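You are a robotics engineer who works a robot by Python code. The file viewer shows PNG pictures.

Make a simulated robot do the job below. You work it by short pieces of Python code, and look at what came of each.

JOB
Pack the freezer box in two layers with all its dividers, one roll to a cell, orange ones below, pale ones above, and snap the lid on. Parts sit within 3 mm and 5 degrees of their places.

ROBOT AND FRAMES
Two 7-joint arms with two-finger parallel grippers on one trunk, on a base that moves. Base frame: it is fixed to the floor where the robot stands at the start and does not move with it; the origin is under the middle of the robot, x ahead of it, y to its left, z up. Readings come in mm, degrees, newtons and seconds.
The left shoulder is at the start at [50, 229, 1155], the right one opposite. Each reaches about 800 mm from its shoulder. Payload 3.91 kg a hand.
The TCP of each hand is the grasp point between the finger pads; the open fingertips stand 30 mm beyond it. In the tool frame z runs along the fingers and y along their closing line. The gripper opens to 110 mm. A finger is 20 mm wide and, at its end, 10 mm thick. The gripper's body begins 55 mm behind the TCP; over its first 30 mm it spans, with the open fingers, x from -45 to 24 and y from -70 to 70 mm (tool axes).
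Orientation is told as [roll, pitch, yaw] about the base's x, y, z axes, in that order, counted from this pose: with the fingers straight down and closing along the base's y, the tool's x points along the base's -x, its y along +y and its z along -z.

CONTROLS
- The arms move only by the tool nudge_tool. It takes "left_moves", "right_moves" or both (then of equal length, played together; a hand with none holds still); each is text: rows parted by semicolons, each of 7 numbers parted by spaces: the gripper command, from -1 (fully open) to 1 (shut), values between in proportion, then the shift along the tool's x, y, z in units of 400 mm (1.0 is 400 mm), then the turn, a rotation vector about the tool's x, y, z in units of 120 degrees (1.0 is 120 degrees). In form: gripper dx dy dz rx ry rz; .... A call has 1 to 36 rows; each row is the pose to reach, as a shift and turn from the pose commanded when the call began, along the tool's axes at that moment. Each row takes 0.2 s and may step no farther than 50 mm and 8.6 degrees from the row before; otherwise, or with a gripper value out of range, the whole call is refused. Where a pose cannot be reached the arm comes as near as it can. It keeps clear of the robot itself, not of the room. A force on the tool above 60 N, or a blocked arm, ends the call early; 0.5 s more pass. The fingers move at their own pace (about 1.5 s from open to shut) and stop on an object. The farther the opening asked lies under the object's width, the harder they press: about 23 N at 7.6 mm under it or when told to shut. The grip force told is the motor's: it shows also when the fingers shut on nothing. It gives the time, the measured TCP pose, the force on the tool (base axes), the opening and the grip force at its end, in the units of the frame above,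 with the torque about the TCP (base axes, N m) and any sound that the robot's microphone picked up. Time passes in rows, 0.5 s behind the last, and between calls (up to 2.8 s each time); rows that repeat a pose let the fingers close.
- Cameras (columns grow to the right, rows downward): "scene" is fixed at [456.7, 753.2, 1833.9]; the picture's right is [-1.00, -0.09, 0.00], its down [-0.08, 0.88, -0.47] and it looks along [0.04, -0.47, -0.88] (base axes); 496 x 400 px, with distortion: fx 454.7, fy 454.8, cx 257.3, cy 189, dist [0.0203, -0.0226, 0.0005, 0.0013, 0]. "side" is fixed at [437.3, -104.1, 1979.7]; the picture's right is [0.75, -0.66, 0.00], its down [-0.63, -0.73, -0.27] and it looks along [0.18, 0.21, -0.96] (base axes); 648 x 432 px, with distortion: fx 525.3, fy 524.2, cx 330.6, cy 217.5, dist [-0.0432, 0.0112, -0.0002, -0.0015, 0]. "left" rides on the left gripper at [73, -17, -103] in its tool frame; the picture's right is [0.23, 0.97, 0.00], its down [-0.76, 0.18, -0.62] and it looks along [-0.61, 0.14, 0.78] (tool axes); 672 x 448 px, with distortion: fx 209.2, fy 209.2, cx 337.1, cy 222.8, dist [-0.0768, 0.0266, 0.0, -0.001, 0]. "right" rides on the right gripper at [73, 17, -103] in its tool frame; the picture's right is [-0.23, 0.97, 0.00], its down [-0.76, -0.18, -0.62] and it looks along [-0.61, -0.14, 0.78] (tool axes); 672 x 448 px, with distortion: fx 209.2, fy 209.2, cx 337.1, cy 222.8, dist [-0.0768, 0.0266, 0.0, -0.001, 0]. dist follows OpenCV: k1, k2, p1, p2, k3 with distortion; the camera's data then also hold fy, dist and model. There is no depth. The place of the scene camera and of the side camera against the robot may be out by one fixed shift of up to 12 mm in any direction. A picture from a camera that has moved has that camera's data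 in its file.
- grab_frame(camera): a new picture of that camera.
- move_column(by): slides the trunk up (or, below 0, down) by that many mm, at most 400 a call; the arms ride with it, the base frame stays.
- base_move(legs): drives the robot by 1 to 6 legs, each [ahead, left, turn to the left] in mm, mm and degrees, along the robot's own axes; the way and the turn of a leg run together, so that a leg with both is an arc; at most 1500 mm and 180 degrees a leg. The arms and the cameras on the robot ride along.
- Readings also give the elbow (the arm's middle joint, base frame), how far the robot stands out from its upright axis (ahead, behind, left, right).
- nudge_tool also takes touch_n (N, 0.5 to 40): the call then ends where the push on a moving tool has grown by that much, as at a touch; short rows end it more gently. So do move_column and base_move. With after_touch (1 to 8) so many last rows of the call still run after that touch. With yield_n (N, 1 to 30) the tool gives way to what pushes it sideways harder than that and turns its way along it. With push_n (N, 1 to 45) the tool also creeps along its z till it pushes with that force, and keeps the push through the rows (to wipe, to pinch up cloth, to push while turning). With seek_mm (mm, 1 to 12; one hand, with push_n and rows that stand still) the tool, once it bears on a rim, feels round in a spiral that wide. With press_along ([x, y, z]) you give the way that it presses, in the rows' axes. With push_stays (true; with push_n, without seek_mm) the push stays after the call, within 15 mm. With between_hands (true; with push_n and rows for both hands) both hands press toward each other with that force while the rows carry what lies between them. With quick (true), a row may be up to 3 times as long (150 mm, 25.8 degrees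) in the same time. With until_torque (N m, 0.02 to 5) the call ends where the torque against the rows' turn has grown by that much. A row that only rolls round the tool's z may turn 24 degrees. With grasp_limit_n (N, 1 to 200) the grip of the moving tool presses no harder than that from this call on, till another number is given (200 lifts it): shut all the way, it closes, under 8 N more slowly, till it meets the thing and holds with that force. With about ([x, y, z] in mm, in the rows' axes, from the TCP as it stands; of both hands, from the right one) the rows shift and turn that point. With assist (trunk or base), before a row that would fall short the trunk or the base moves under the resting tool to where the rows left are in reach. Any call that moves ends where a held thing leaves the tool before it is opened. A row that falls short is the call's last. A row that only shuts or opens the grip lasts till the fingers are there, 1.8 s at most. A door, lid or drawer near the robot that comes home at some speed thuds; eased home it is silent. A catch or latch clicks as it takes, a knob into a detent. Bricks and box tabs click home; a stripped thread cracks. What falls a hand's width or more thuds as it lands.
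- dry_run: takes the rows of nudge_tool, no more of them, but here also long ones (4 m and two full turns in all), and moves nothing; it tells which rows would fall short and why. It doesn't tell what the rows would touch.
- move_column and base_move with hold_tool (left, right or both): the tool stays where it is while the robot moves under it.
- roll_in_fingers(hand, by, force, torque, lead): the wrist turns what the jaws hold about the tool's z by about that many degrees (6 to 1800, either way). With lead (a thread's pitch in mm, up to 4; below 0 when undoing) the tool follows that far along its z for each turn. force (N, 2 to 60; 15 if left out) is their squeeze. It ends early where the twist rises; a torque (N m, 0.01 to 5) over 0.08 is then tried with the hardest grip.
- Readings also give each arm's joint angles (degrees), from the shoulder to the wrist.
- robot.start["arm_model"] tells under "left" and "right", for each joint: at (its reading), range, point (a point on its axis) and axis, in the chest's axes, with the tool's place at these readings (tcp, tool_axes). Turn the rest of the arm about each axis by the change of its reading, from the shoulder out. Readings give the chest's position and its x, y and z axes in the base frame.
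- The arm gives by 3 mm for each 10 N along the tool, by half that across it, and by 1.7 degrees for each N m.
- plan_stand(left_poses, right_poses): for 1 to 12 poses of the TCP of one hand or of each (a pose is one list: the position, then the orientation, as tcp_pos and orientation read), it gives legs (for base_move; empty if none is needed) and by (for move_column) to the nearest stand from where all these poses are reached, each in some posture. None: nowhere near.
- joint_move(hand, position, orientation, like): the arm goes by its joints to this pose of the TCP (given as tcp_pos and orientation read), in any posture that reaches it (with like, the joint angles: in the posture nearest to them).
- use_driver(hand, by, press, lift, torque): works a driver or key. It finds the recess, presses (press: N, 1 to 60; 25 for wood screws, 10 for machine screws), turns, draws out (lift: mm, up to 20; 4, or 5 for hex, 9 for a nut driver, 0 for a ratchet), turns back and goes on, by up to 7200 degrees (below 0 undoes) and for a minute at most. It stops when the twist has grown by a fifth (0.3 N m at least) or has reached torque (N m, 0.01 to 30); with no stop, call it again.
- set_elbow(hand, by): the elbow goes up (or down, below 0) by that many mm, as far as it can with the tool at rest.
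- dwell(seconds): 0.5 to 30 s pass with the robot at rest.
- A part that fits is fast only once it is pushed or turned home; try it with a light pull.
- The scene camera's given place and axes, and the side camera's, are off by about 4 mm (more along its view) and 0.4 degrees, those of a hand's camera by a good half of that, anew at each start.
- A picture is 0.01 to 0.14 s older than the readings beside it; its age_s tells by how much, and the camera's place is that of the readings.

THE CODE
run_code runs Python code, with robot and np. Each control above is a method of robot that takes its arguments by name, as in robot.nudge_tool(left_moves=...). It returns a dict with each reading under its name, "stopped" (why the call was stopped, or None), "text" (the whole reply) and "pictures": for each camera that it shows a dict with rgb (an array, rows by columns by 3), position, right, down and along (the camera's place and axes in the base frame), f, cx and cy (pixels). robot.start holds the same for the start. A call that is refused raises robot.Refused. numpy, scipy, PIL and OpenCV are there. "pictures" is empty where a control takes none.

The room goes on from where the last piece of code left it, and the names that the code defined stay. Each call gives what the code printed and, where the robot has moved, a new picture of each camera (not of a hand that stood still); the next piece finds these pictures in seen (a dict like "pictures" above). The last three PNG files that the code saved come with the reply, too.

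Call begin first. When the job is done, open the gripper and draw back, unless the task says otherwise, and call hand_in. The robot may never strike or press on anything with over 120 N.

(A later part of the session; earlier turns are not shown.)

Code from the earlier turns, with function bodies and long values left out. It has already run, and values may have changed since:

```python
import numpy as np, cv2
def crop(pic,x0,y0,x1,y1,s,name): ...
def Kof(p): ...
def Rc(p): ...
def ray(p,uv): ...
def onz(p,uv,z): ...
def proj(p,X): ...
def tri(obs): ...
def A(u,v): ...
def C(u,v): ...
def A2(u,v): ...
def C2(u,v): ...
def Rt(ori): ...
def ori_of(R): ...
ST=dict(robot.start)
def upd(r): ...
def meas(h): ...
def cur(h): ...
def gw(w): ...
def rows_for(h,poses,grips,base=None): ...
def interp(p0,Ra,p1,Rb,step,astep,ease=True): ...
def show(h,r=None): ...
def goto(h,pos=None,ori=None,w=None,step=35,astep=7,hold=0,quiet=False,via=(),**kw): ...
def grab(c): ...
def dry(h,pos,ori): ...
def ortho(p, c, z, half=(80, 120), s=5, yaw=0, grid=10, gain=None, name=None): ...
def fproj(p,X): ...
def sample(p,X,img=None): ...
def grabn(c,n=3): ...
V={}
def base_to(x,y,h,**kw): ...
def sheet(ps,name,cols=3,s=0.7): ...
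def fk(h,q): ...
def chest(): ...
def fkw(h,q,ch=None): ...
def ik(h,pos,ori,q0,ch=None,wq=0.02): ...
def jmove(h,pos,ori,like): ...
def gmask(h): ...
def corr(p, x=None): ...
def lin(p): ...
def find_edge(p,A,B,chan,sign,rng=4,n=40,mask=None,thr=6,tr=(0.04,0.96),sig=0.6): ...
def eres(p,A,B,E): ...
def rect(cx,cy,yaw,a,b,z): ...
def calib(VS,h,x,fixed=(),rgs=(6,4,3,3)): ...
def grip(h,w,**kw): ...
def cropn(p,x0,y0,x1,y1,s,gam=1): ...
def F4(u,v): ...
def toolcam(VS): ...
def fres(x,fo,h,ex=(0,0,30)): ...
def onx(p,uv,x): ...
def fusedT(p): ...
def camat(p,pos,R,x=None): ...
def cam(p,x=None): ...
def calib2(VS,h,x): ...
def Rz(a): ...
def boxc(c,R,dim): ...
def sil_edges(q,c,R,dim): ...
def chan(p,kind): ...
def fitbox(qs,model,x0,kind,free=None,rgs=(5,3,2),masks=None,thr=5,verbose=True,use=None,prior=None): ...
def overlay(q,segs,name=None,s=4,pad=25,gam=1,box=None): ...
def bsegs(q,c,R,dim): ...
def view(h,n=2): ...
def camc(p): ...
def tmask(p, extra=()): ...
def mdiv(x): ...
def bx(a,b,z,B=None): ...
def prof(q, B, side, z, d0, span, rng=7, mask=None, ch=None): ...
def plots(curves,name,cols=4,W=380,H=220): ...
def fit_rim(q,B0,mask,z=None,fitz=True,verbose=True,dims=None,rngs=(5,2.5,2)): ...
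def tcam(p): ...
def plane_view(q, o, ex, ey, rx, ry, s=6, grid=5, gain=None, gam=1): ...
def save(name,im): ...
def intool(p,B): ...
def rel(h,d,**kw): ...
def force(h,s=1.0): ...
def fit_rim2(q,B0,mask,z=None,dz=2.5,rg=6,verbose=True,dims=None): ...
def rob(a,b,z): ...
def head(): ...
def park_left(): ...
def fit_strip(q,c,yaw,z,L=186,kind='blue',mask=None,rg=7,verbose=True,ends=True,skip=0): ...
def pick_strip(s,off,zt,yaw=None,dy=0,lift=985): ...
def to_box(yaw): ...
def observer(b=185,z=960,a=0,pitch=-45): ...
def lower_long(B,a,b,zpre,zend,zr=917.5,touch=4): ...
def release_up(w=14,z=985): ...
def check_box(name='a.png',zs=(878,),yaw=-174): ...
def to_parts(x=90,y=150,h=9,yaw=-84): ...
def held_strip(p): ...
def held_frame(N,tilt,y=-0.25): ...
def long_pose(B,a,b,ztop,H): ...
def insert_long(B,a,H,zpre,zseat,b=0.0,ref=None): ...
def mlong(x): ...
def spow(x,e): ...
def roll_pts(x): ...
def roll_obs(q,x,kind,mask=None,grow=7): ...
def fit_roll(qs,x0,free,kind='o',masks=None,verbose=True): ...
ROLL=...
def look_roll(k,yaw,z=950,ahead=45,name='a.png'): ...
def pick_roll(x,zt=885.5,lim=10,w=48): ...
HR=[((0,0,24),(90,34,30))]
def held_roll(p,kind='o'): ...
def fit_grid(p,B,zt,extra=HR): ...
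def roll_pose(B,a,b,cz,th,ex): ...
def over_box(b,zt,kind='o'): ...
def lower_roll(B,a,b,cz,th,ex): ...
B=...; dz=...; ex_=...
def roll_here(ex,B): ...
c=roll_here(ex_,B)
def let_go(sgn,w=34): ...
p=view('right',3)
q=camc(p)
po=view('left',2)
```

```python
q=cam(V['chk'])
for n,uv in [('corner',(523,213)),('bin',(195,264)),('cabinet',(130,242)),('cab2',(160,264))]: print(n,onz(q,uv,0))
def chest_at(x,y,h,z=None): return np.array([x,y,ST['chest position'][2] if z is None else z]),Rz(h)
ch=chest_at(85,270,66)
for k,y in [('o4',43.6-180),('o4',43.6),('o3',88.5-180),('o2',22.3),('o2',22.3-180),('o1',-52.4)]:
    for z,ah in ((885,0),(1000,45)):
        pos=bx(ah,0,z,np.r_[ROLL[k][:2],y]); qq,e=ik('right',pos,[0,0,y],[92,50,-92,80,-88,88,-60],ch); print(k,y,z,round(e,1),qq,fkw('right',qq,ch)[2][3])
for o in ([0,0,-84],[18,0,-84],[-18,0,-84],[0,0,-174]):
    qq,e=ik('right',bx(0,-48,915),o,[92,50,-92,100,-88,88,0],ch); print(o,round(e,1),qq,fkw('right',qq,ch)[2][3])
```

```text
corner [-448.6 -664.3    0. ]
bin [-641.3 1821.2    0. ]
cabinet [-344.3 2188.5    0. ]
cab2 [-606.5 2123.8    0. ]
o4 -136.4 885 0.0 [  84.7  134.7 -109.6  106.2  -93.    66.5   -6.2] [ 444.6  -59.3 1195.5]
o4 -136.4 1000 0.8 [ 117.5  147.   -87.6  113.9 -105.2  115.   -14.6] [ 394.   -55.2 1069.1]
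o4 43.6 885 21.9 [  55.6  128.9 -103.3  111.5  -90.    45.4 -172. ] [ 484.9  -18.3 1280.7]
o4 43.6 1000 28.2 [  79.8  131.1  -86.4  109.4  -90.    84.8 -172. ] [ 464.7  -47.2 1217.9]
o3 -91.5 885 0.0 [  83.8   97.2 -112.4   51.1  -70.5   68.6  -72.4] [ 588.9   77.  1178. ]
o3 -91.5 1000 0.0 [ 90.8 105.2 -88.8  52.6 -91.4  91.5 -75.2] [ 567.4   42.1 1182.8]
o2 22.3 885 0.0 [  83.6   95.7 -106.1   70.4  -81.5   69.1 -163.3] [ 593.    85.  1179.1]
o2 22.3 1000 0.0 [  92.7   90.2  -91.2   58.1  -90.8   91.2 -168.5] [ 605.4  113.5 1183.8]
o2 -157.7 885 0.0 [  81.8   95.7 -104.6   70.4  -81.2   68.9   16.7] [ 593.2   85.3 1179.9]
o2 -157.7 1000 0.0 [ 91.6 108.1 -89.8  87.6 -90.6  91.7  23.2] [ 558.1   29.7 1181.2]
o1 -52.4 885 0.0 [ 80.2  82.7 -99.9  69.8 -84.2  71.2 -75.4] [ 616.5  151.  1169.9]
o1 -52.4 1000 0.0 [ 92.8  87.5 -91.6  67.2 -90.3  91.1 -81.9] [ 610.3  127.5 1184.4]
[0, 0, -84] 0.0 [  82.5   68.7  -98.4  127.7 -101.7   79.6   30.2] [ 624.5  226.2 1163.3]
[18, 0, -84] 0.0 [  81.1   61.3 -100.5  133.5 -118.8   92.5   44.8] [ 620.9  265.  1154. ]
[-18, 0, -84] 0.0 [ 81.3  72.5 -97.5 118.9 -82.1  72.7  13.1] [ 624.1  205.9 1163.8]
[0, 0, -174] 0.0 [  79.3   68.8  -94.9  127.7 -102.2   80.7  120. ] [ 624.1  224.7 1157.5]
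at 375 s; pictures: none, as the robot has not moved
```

```python
def to_stand(x,y,h,ryaw=None,turn_first=False):
    pc,Rr=cur('right')
    goto('right',rob(400,-170,1060),[0,0,head()-90] if ryaw is None else [0,0,ryaw],via=[(np.r_[pc[:2],max(pc[2],1040)],None)],quiet=True)
    return base_to(x,y,h,turn_first=turn_first)
park_left()
to_stand(70,280,35)
goto('right',bx(-35,0,1050),[0,0,-120],quiet=True)
Bq=check_box('a.png',zs=(878,)); print(ST['right_joint angles'])
BM=np.r_[Bq[:2],6.1]
x=look_roll('o4',43.6-180,name='c.png')
```

```text
base [[-0.6091985812219001, -200.2507649850273, 0.0], [0, 0, 29.2375240186431]] -> [72.1, 277.6, 34.7] [70.7, 276.9, 1176.9] [0.8246, 0.5658, 0.0] stop None out [470.0, 295.0, 588.0, 500.0]
rim [462.09, 523.66, 5.97, 917.68] n [3, 4, 5, 5] of [3, 4, 7, 5] med 0.08 [-0.08, 0.05, -0.09, 0.05]
[82.8, 14.5, -79.2, 94.5, -96.4, 99.4, 107.2]
roll [674.11, 87.97, -138.74, 860.3, 42.3, 15.2, 12.3, 0.48, 0.85] views 1 med 0.75
at 399 s; pictures: scene, right, left, side, a.png, c.png
```

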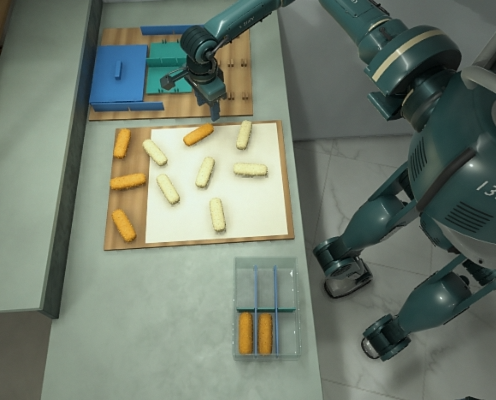

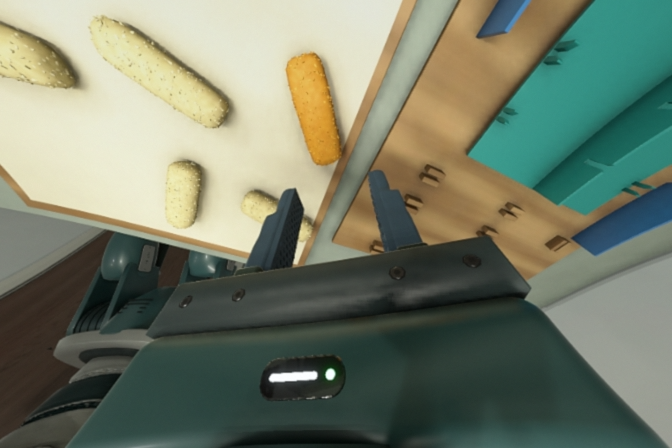

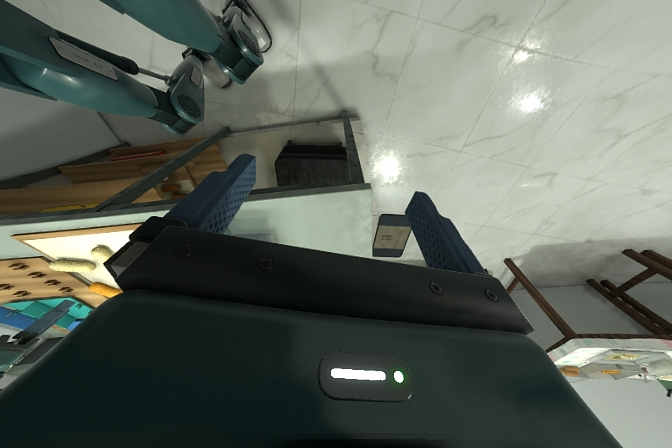

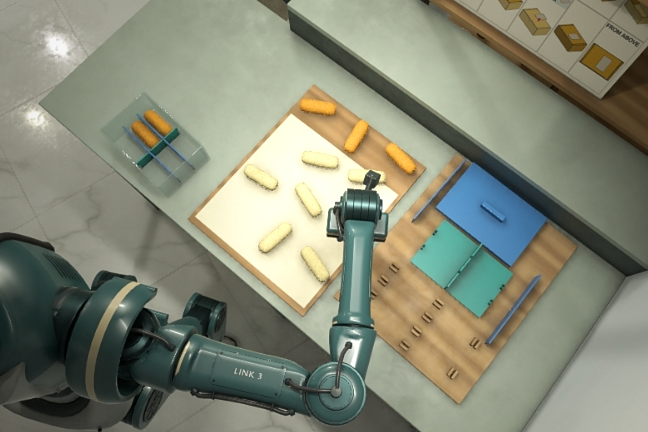

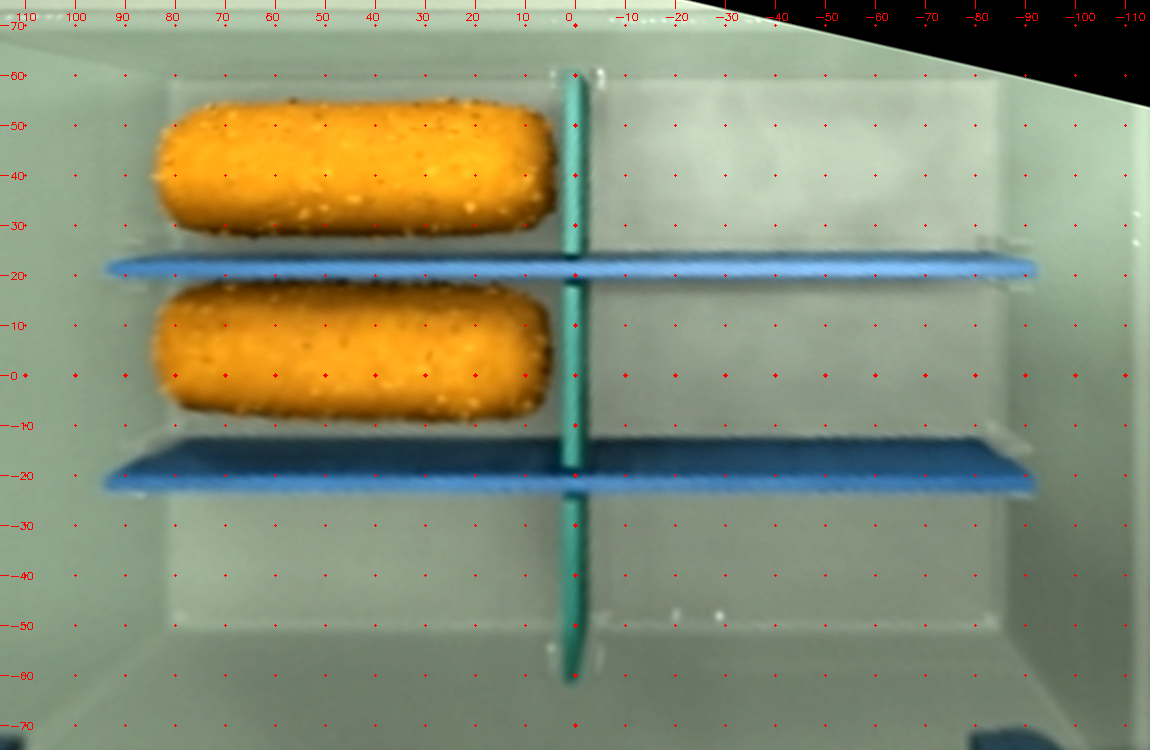

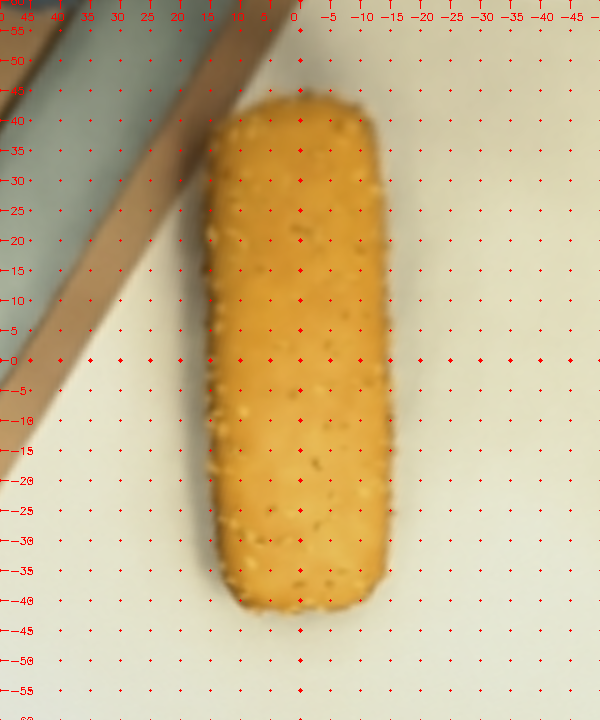

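```python
def pre_view(B,dz,zt=878,name='a.png'):
    p=view('right',3); q=camc(p); V['pre']=p
    save(name,np.hstack([ortho(q,B[:2],z+dz,half=(75,110),s=3.6,yaw=B[2],gain=(15,98)) for z in (917.5,zt)]))
ok=pick_roll(x)
if ok:
    B,ex_,dz=over_box(48.3,878)
    r=lower_roll(B,-35.5,48.3,891.5+dz,-18,ex_); force('right'); pre_view(B,dz)
```

```text
right t 405.2 pos [673.0, 90.1, 883.4] ori [-0.2, 0.0, -139.0] F [-0.7, -0.3, 0.5] T [0.0, 0.0, 0.02] w 29.8 gf 8.3 stop None 
right t 408.1 pos [672.8, 89.1, 999.4] ori [-0.2, 0.0, -139.0] F [0.1, 0.9, 0.1] T [0.01, -0.01, 0.01] w 29.7 gf 8.4 stop None 
held roll near end 46.4
rim [462.23, 521.42, 5.89, 916.97] n [6, 0, 3, 6] of [6, 0, 4, 6] med 0.15 [-0.02, 0.0, -0.05, 0.01]
strips at [np.float64(-22.1), np.float64(20.9)]
prior in cmd frame [461.8 521. ] dz -0.7
right t 416.6 pos [428.9, 563.8, 913.7] ori [-18.0, 0.0, -84.0] F [1.2, -0.3, -1.0] T [0.04, 0.04, -0.03] w 29.7 gf 9.0 stop None 
roll centre by reading [-36.7  47.1 890.5]
mean F [-0.2, 0.2, -0.7] T [0.03, -0.01, 0.02] pos [429.1, 563.8, 913.9]
at 418 s; pictures: scene, right, side, a.png
```

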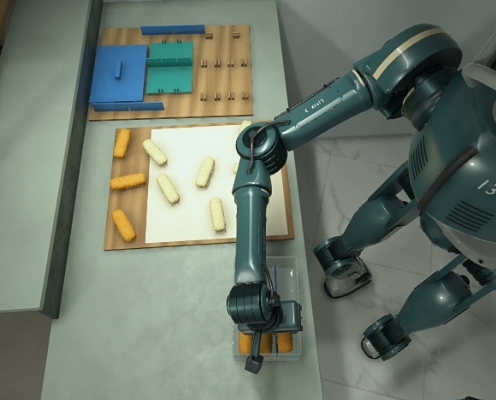

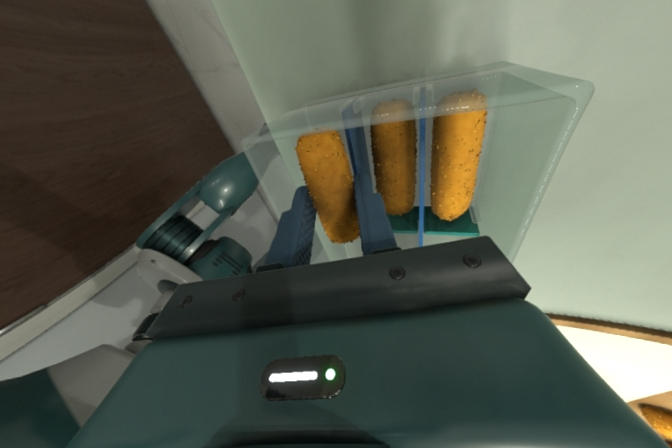

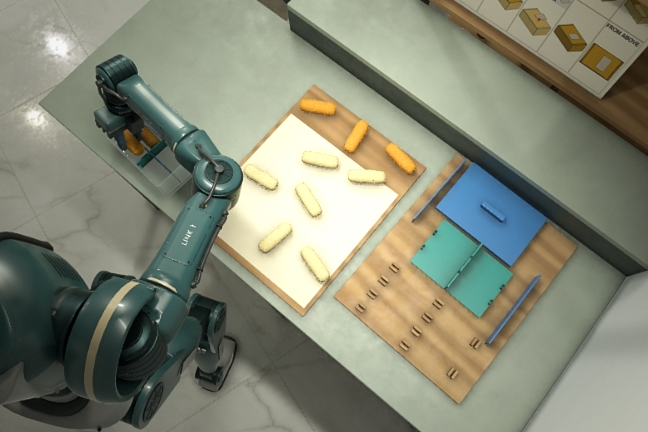

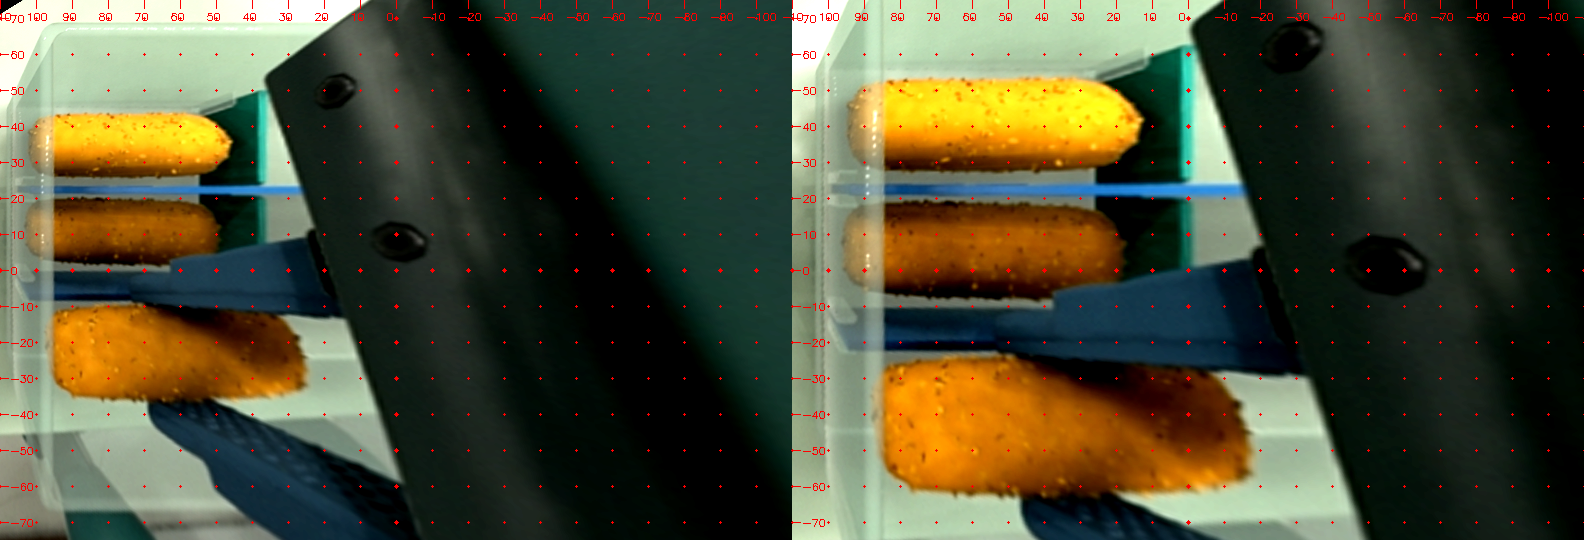

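```python
let_go(-1)
Bq=check_box('a.png',zs=(860,))
to_stand(85,270,64)
goto('right',bx(-35,0,1050),[0,0,-100],quiet=True)
Bq=check_box('b.png',zs=(878,)); print(ST['right_joint angles'],ST['left_elbow'])
BM=np.r_[Bq[:2],6.1]
x=look_roll('o1',-52.4,name='c.png',ahead=30)
```

```text
right t 419.0 pos [429.5, 563.7, 912.4] ori [-17.9, 0.1, -84.1] F [2.0, 0.6, -1.0] T [-0.01, -0.05, 0.02] w 33.3 gf 0.0 stop None 
rim [462.71, 523.82, 6.07, 918.69] n [3, 4, 6, 5] of [3, 4, 7, 5] med 0.08 [-0.07, 0.08, -0.04, -0.0]
base [[7.725645543496123, -12.949687291060687, 0.0], [0, 0, 29.515378530956255]] -> [87.3, 272.9, 64.0] [84.4, 270.6, 1179.6] [0.4366, 0.8996, 0.0] stop None out [471.0, 295.0, 588.0, 501.0]
rim [461.97, 523.01, 5.77, 916.88] n [3, 4, 6, 5] of [3, 4, 6, 5] med 0.06 [-0.06, 0.03, -0.05, 0.01]
[77.4, 53.6, -73.3, 123.7, -92.7, 99.5, 126.6] [-313.0, 640.3, 1172.2]
roll [807.96, 361.36, -51.92, 860.3, 42.3, 15.2, 12.3, 0.48, 0.85] views 1 med 0.47
at 446 s; pictures: scene, right, left, side, a.png, b.png, c.png
```

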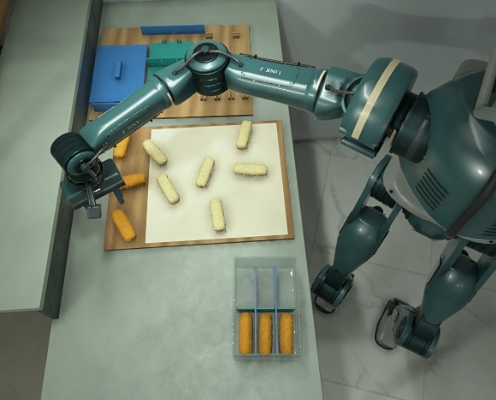

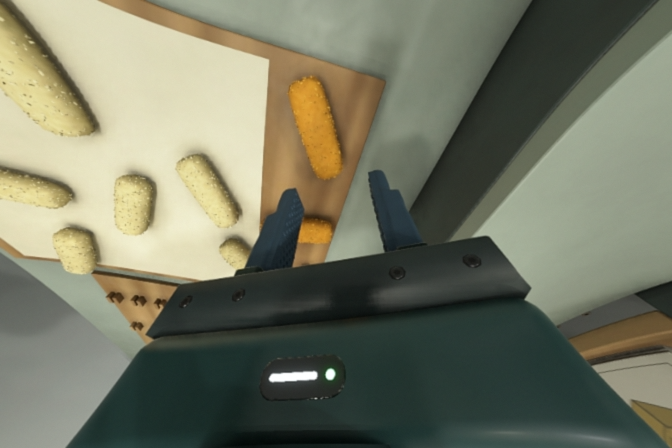

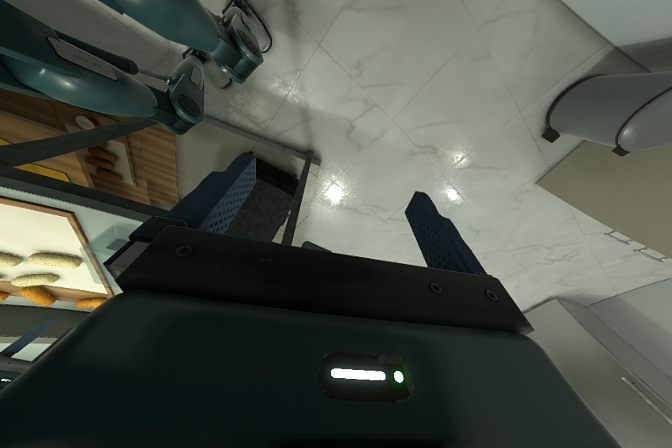

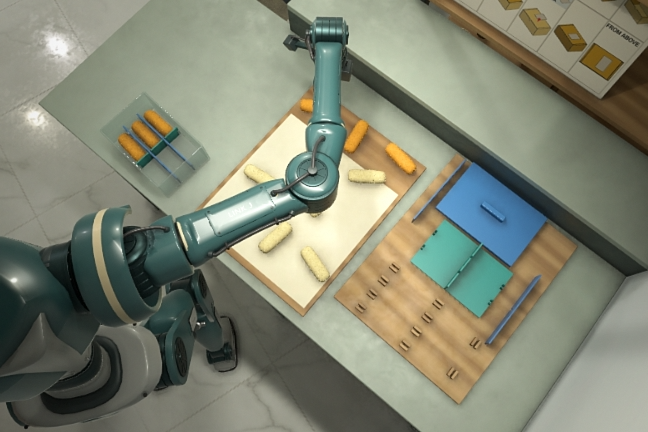

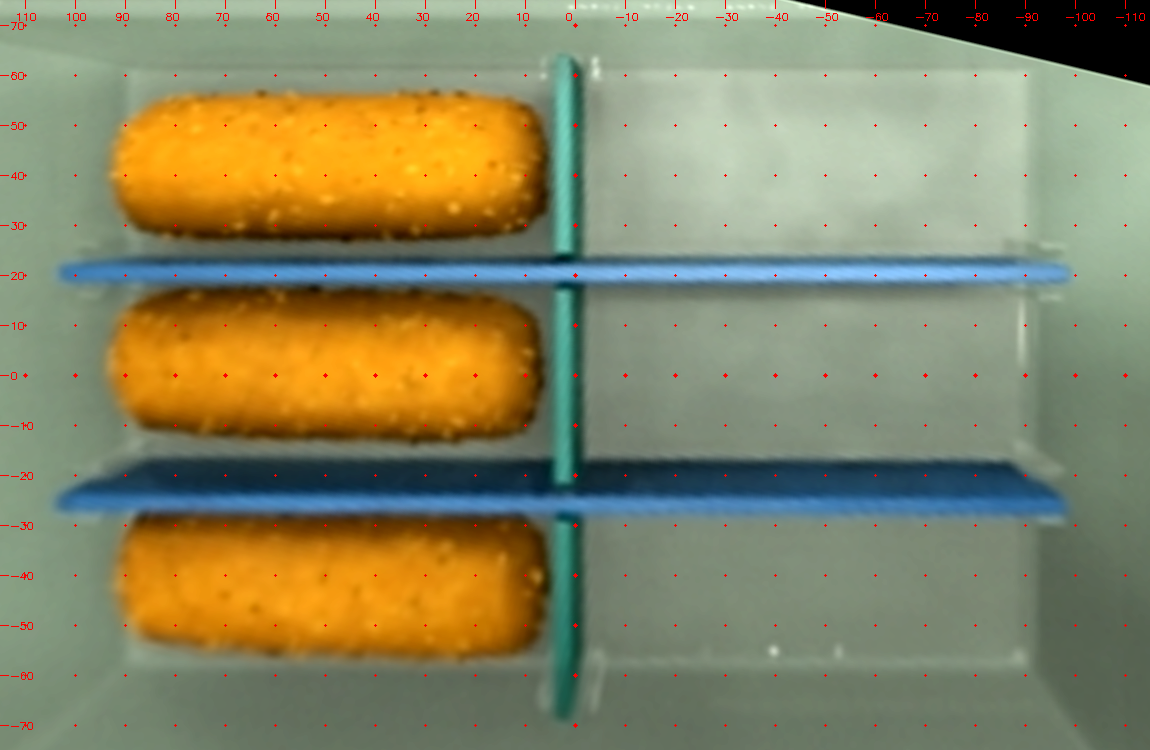

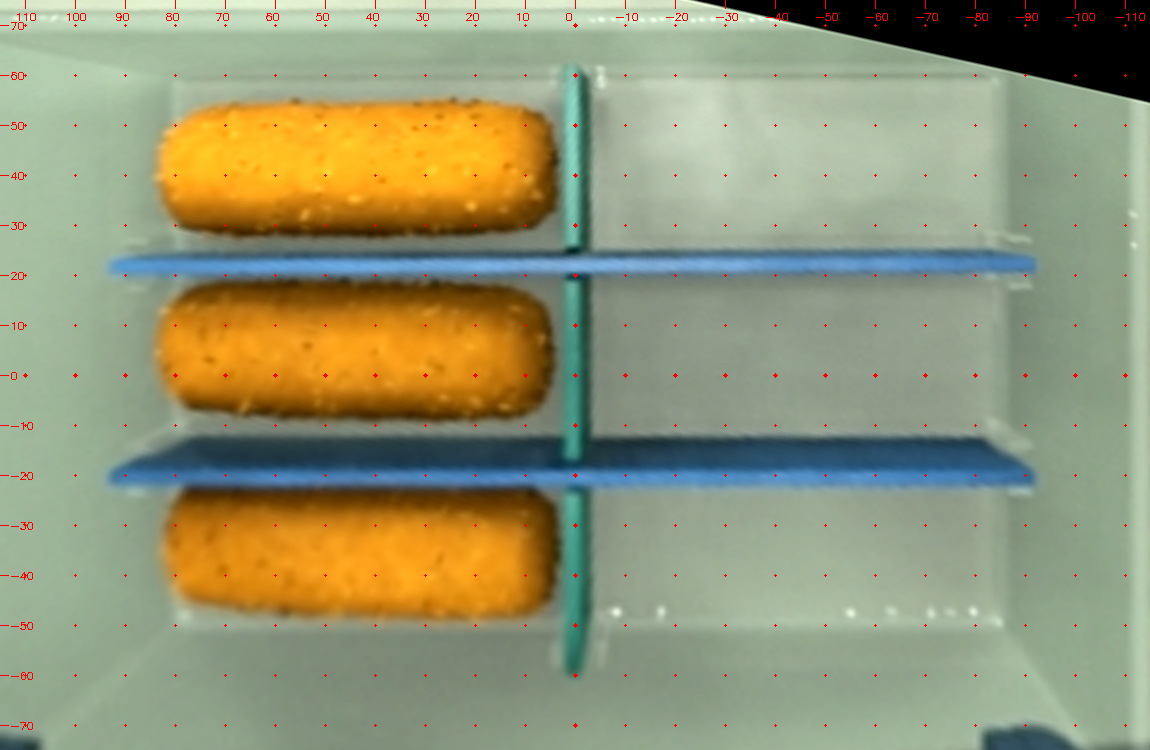

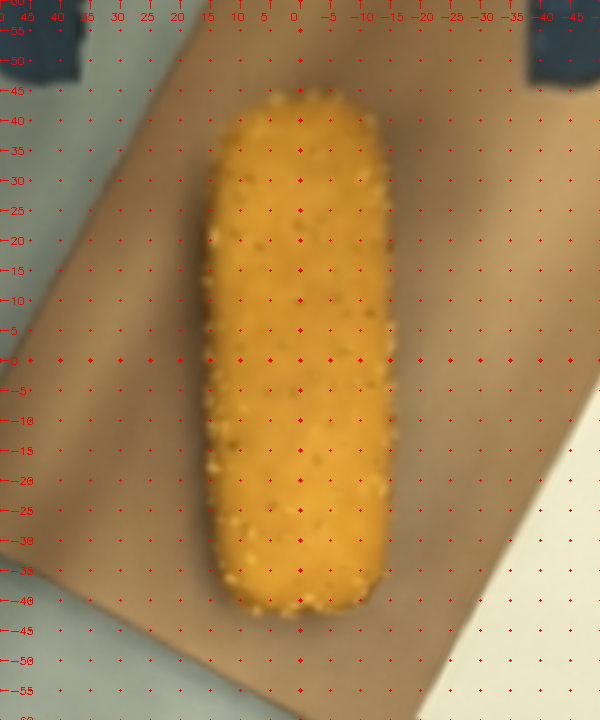

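```python
ok=pick_roll(x)
if ok:
    B,ex_,dz=over_box(-48.3,878)
    r=lower_roll(B,0,-48.3,886+dz,0,ex_); force('right'); pre_view(B,dz)
    save('b.png',plane_view(tcam(V['r1']),(0,0,24.5),(1,0,0),(0,1,0),(-60,60),(-30,30),s=8))
```

```text
right t 451.7 pos [807.1, 361.7, 887.5] ori [-0.2, -0.1, -51.7] F [0.1, -0.2, -0.1] T [0.02, 0.0, 0.0] w 29.6 gf 8.1 stop None 
right t 454.8 pos [807.2, 361.3, 1001.4] ori [-0.2, 0.0, -51.7] F [0.4, -0.1, -0.2] T [0.01, -0.01, -0.01] w 29.6 gf 8.4 stop None 
held roll near end 43.2
rim [463.62, 523.83, 5.45, 917.57] n [6, 0, 3, 6] of [6, 0, 4, 6] med 0.06 [0.01, 0.0, 0.04, 0.01]
strips at [np.float64(-21.1), np.float64(21.4)]
prior in cmd frame [463.  523.4] dz -0.7
right t 463.1 pos [469.8, 475.0, 910.7] ori [0.1, 0.0, -83.6] F [0.8, 0.7, -0.8] T [0.02, 0.01, -0.02] w 29.6 gf 7.6 stop None 
roll centre by reading [  2.3 -48.2 886.2]
mean F [0.5, -0.6, -0.3] T [-0.03, 0.03, -0.04] pos [469.9, 474.9, 910.9]
at 464 s; pictures: scene, right, side, a.png, b.png
```

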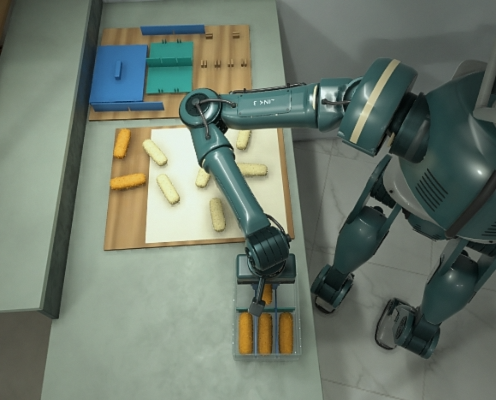

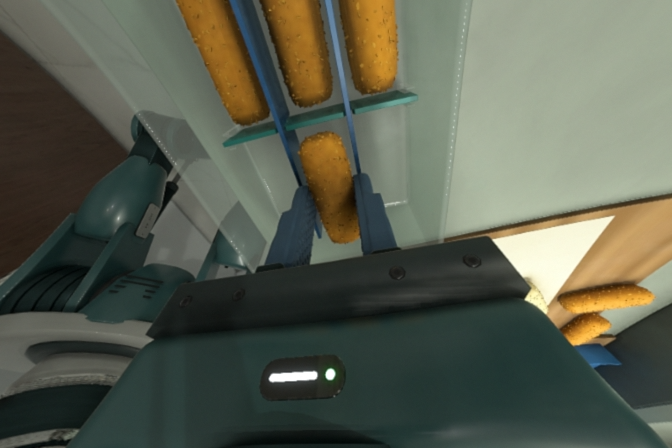

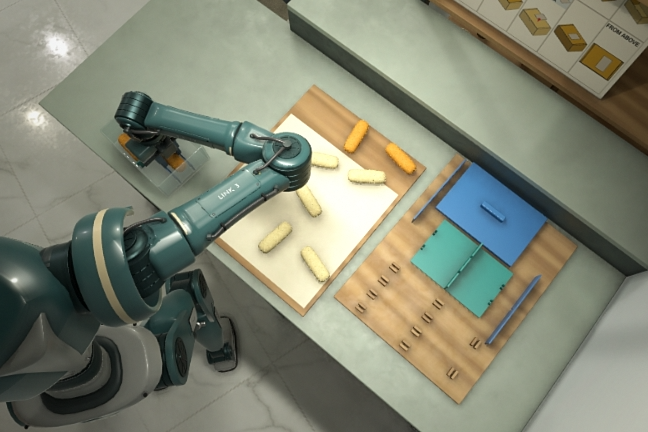

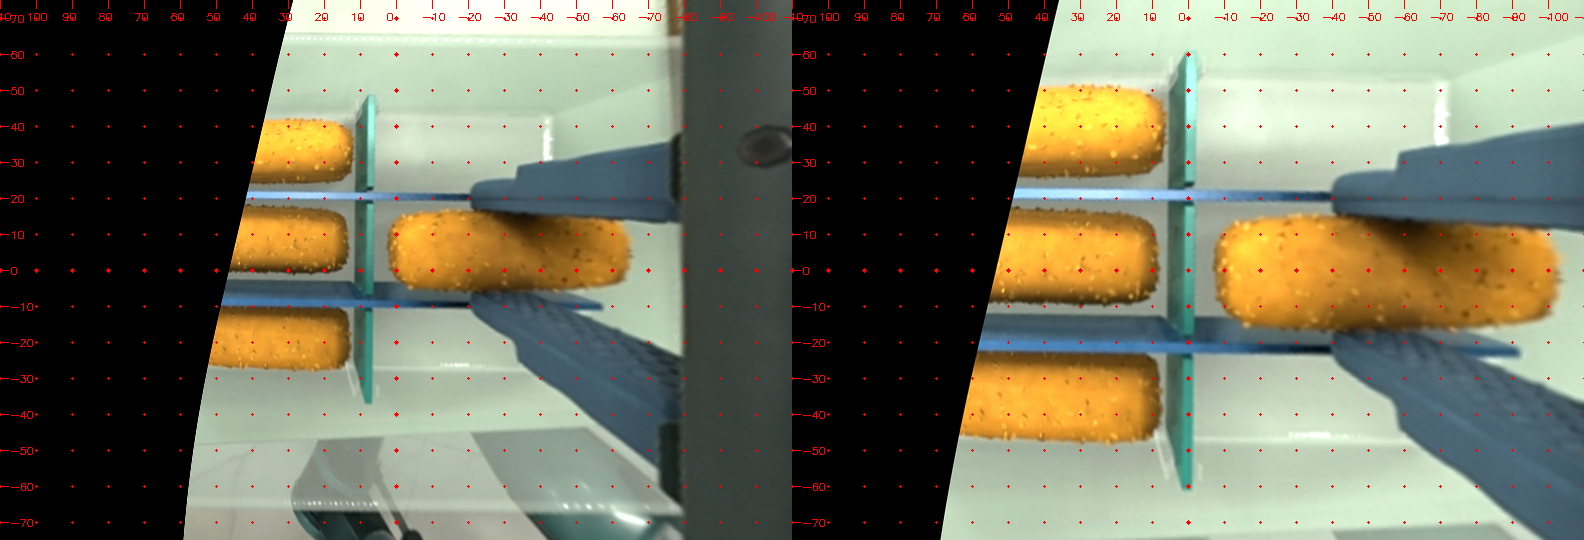

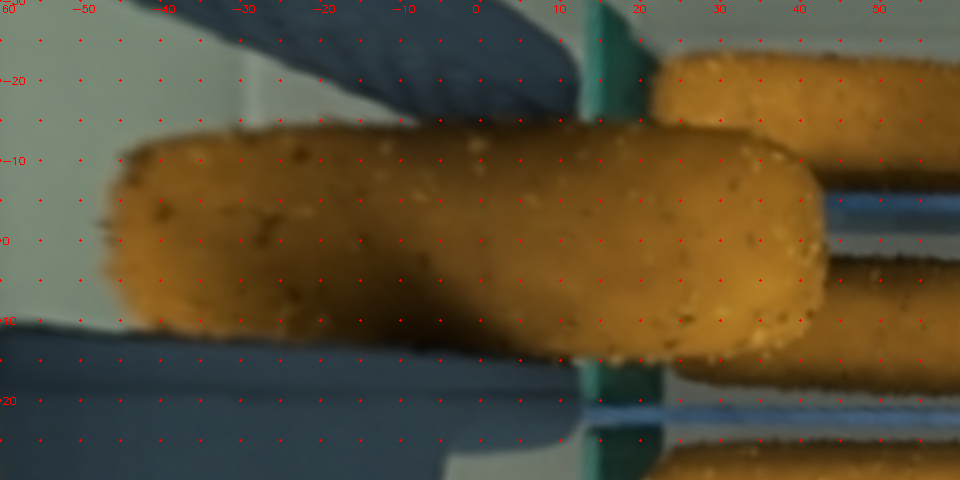

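```python
let_go(0,w=35)
Bq=check_box('a.png',zs=(860,))
x=look_roll('o2',22.3-180,name='c.png',ahead=25,z=960)
```

```text
right t 465.2 pos [469.9, 474.9, 910.9] ori [0.2, -0.1, -84.0] F [0.1, -0.3, 0.3] T [-0.04, 0.02, 0.02] w 34.7 gf 0.0 stop None 
rim [462.93, 523.38, 5.86, 917.43] n [3, 4, 7, 5] of [3, 4, 7, 5] med 0.02 [-0.01, 0.0, -0.02, -0.02]
roll [824.7, 243.71, -160.64, 860.3, 42.3, 15.2, 12.3, 0.48, 0.85] views 1 med 0.47
at 478 s; pictures: scene, right, side, a.png, c.png
```

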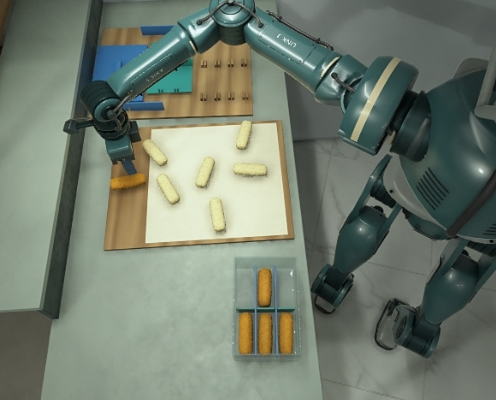

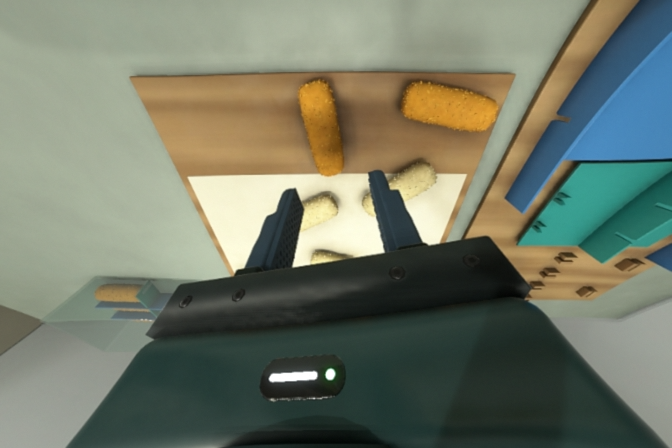

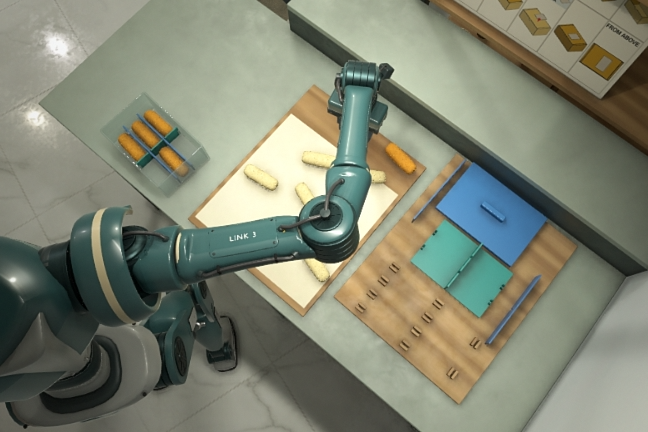

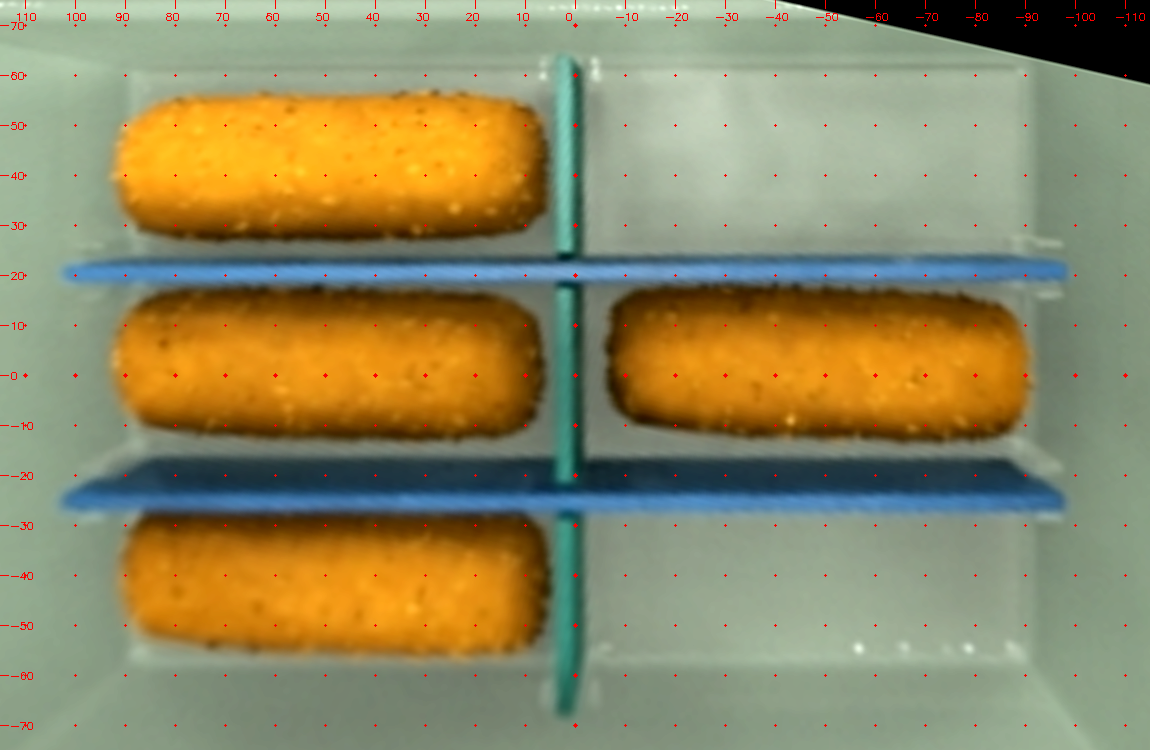

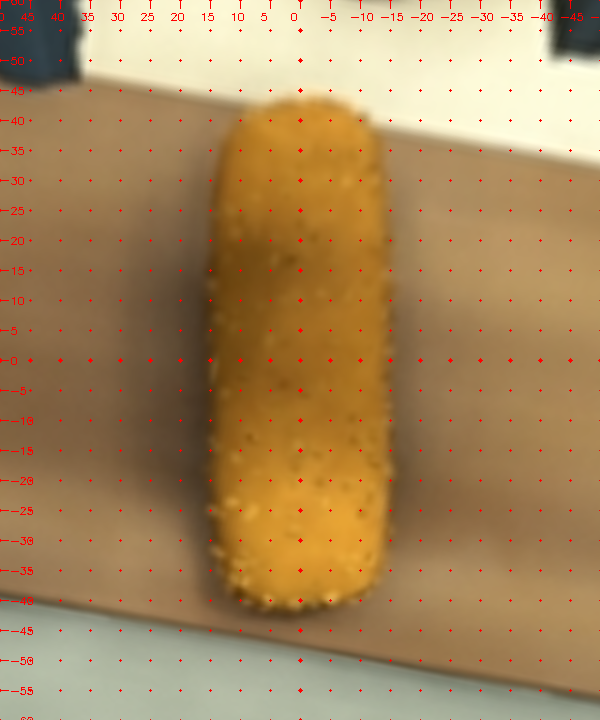

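```python
def zoff(p): return float(np.clip((p['cmd'][0]-fusedT(p)[0])[2],-2.5,2.5))
ok=pick_roll(x,zt=885.3+zoff(V['r']))
if ok:
    B,ex_,dz=over_box(-48.3,878)
    r=lower_roll(B,35.6,-48.3,891.5+dz,18,ex_); force('right'); pre_view(B,dz)
```

```text
right t 483.7 pos [824.8, 245.8, 885.9] ori [0.1, 0.0, -160.4] F [-0.5, -1.0, 0.2] T [-0.02, -0.02, -0.01] w 29.2 gf 8.4 stop None 
right t 486.6 pos [824.9, 245.2, 1001.1] ori [0.1, 0.0, -160.4] F [0.3, 0.1, 0.0] T [-0.03, 0.0, 0.01] w 29.2 gf 8.5 stop None 
held roll near end 43.4
rim [461.73, 524.32, 5.74, 915.95] n [6, 0, 4, 6] of [6, 0, 4, 6] med 0.07 [-0.02, 0.0, 0.01, 0.01]
strips at [np.float64(-20.7), np.float64(21.4)]
prior in cmd frame [462.5 524.2] dz -1.4
right t 495.1 pos [495.2, 479.0, 913.9] ori [18.1, 0.0, -83.8] F [0.3, -0.3, -0.7] T [0.0, -0.02, -0.03] w 29.2 gf 9.0 stop None 
roll centre by reading [ 35.6 -46.7 890.5]
mean F [0.1, -0.5, -0.4] T [0.03, 0.03, -0.01] pos [495.1, 479.0, 913.7]
at 496 s; pictures: scene, right, side, a.png
```

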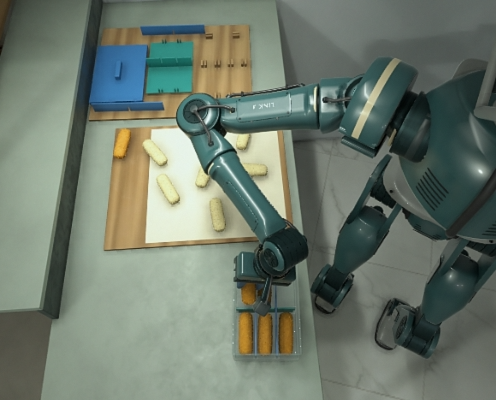

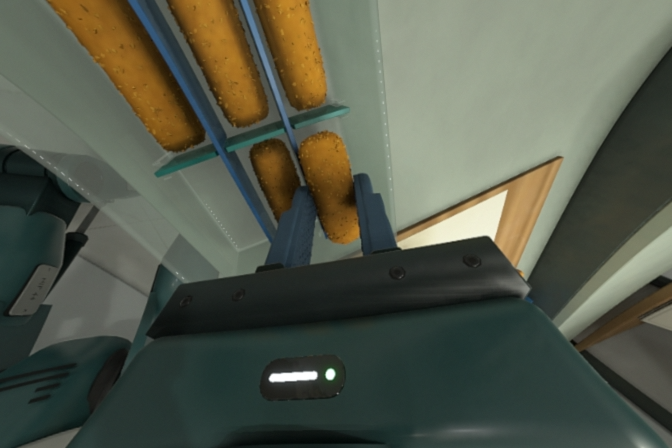

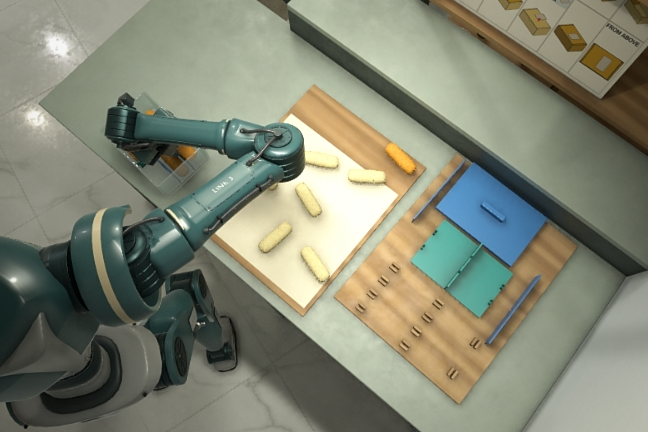

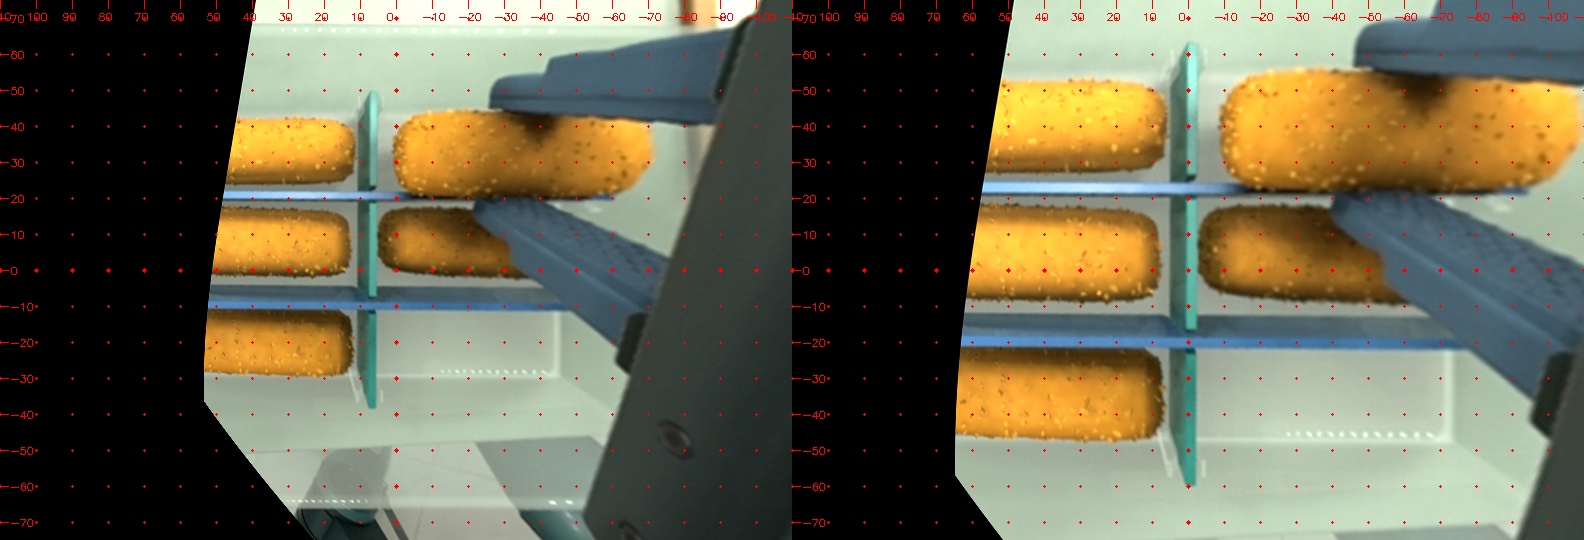

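```python
r=goto('right',*roll_pose(B,37.1,-49.0,891.5+dz,18,ex_),hold=2); force('right')
let_go(1,w=33.5)
Bq=check_box('a.png',zs=(860,))
x=look_roll('o3',88.5-180,name='c.png',ahead=25,z=960)
```

```text
right t 496.8 pos [495.8, 478.8, 914.1] ori [18.1, 0.0, -83.8] F [-0.6, -0.3, -1.1] T [0.01, -0.01, 0.01] w 29.2 gf 9.1 stop None 
mean F [-0.3, 0.9, -0.4] T [-0.01, -0.01, 0.01] pos [495.8, 478.7, 914.1]
right t 499.0 pos [495.5, 478.8, 914.0] ori [17.9, 0.1, -83.8] F [-2.0, 0.7, -0.4] T [0.01, 0.05, 0.0] w 33.1 gf 0.0 stop None 
rim [462.49, 523.68, 5.91, 918.43] n [3, 4, 7, 5] of [3, 4, 7, 5] med 0.02 [-0.03, 0.01, -0.01, -0.0]
roll [864.24, 138.03, -89.93, 860.3, 42.3, 15.2, 12.3, 0.48, 0.85] views 1 med 0.45
at 514 s; pictures: scene, right, side, a.png, c.png
```

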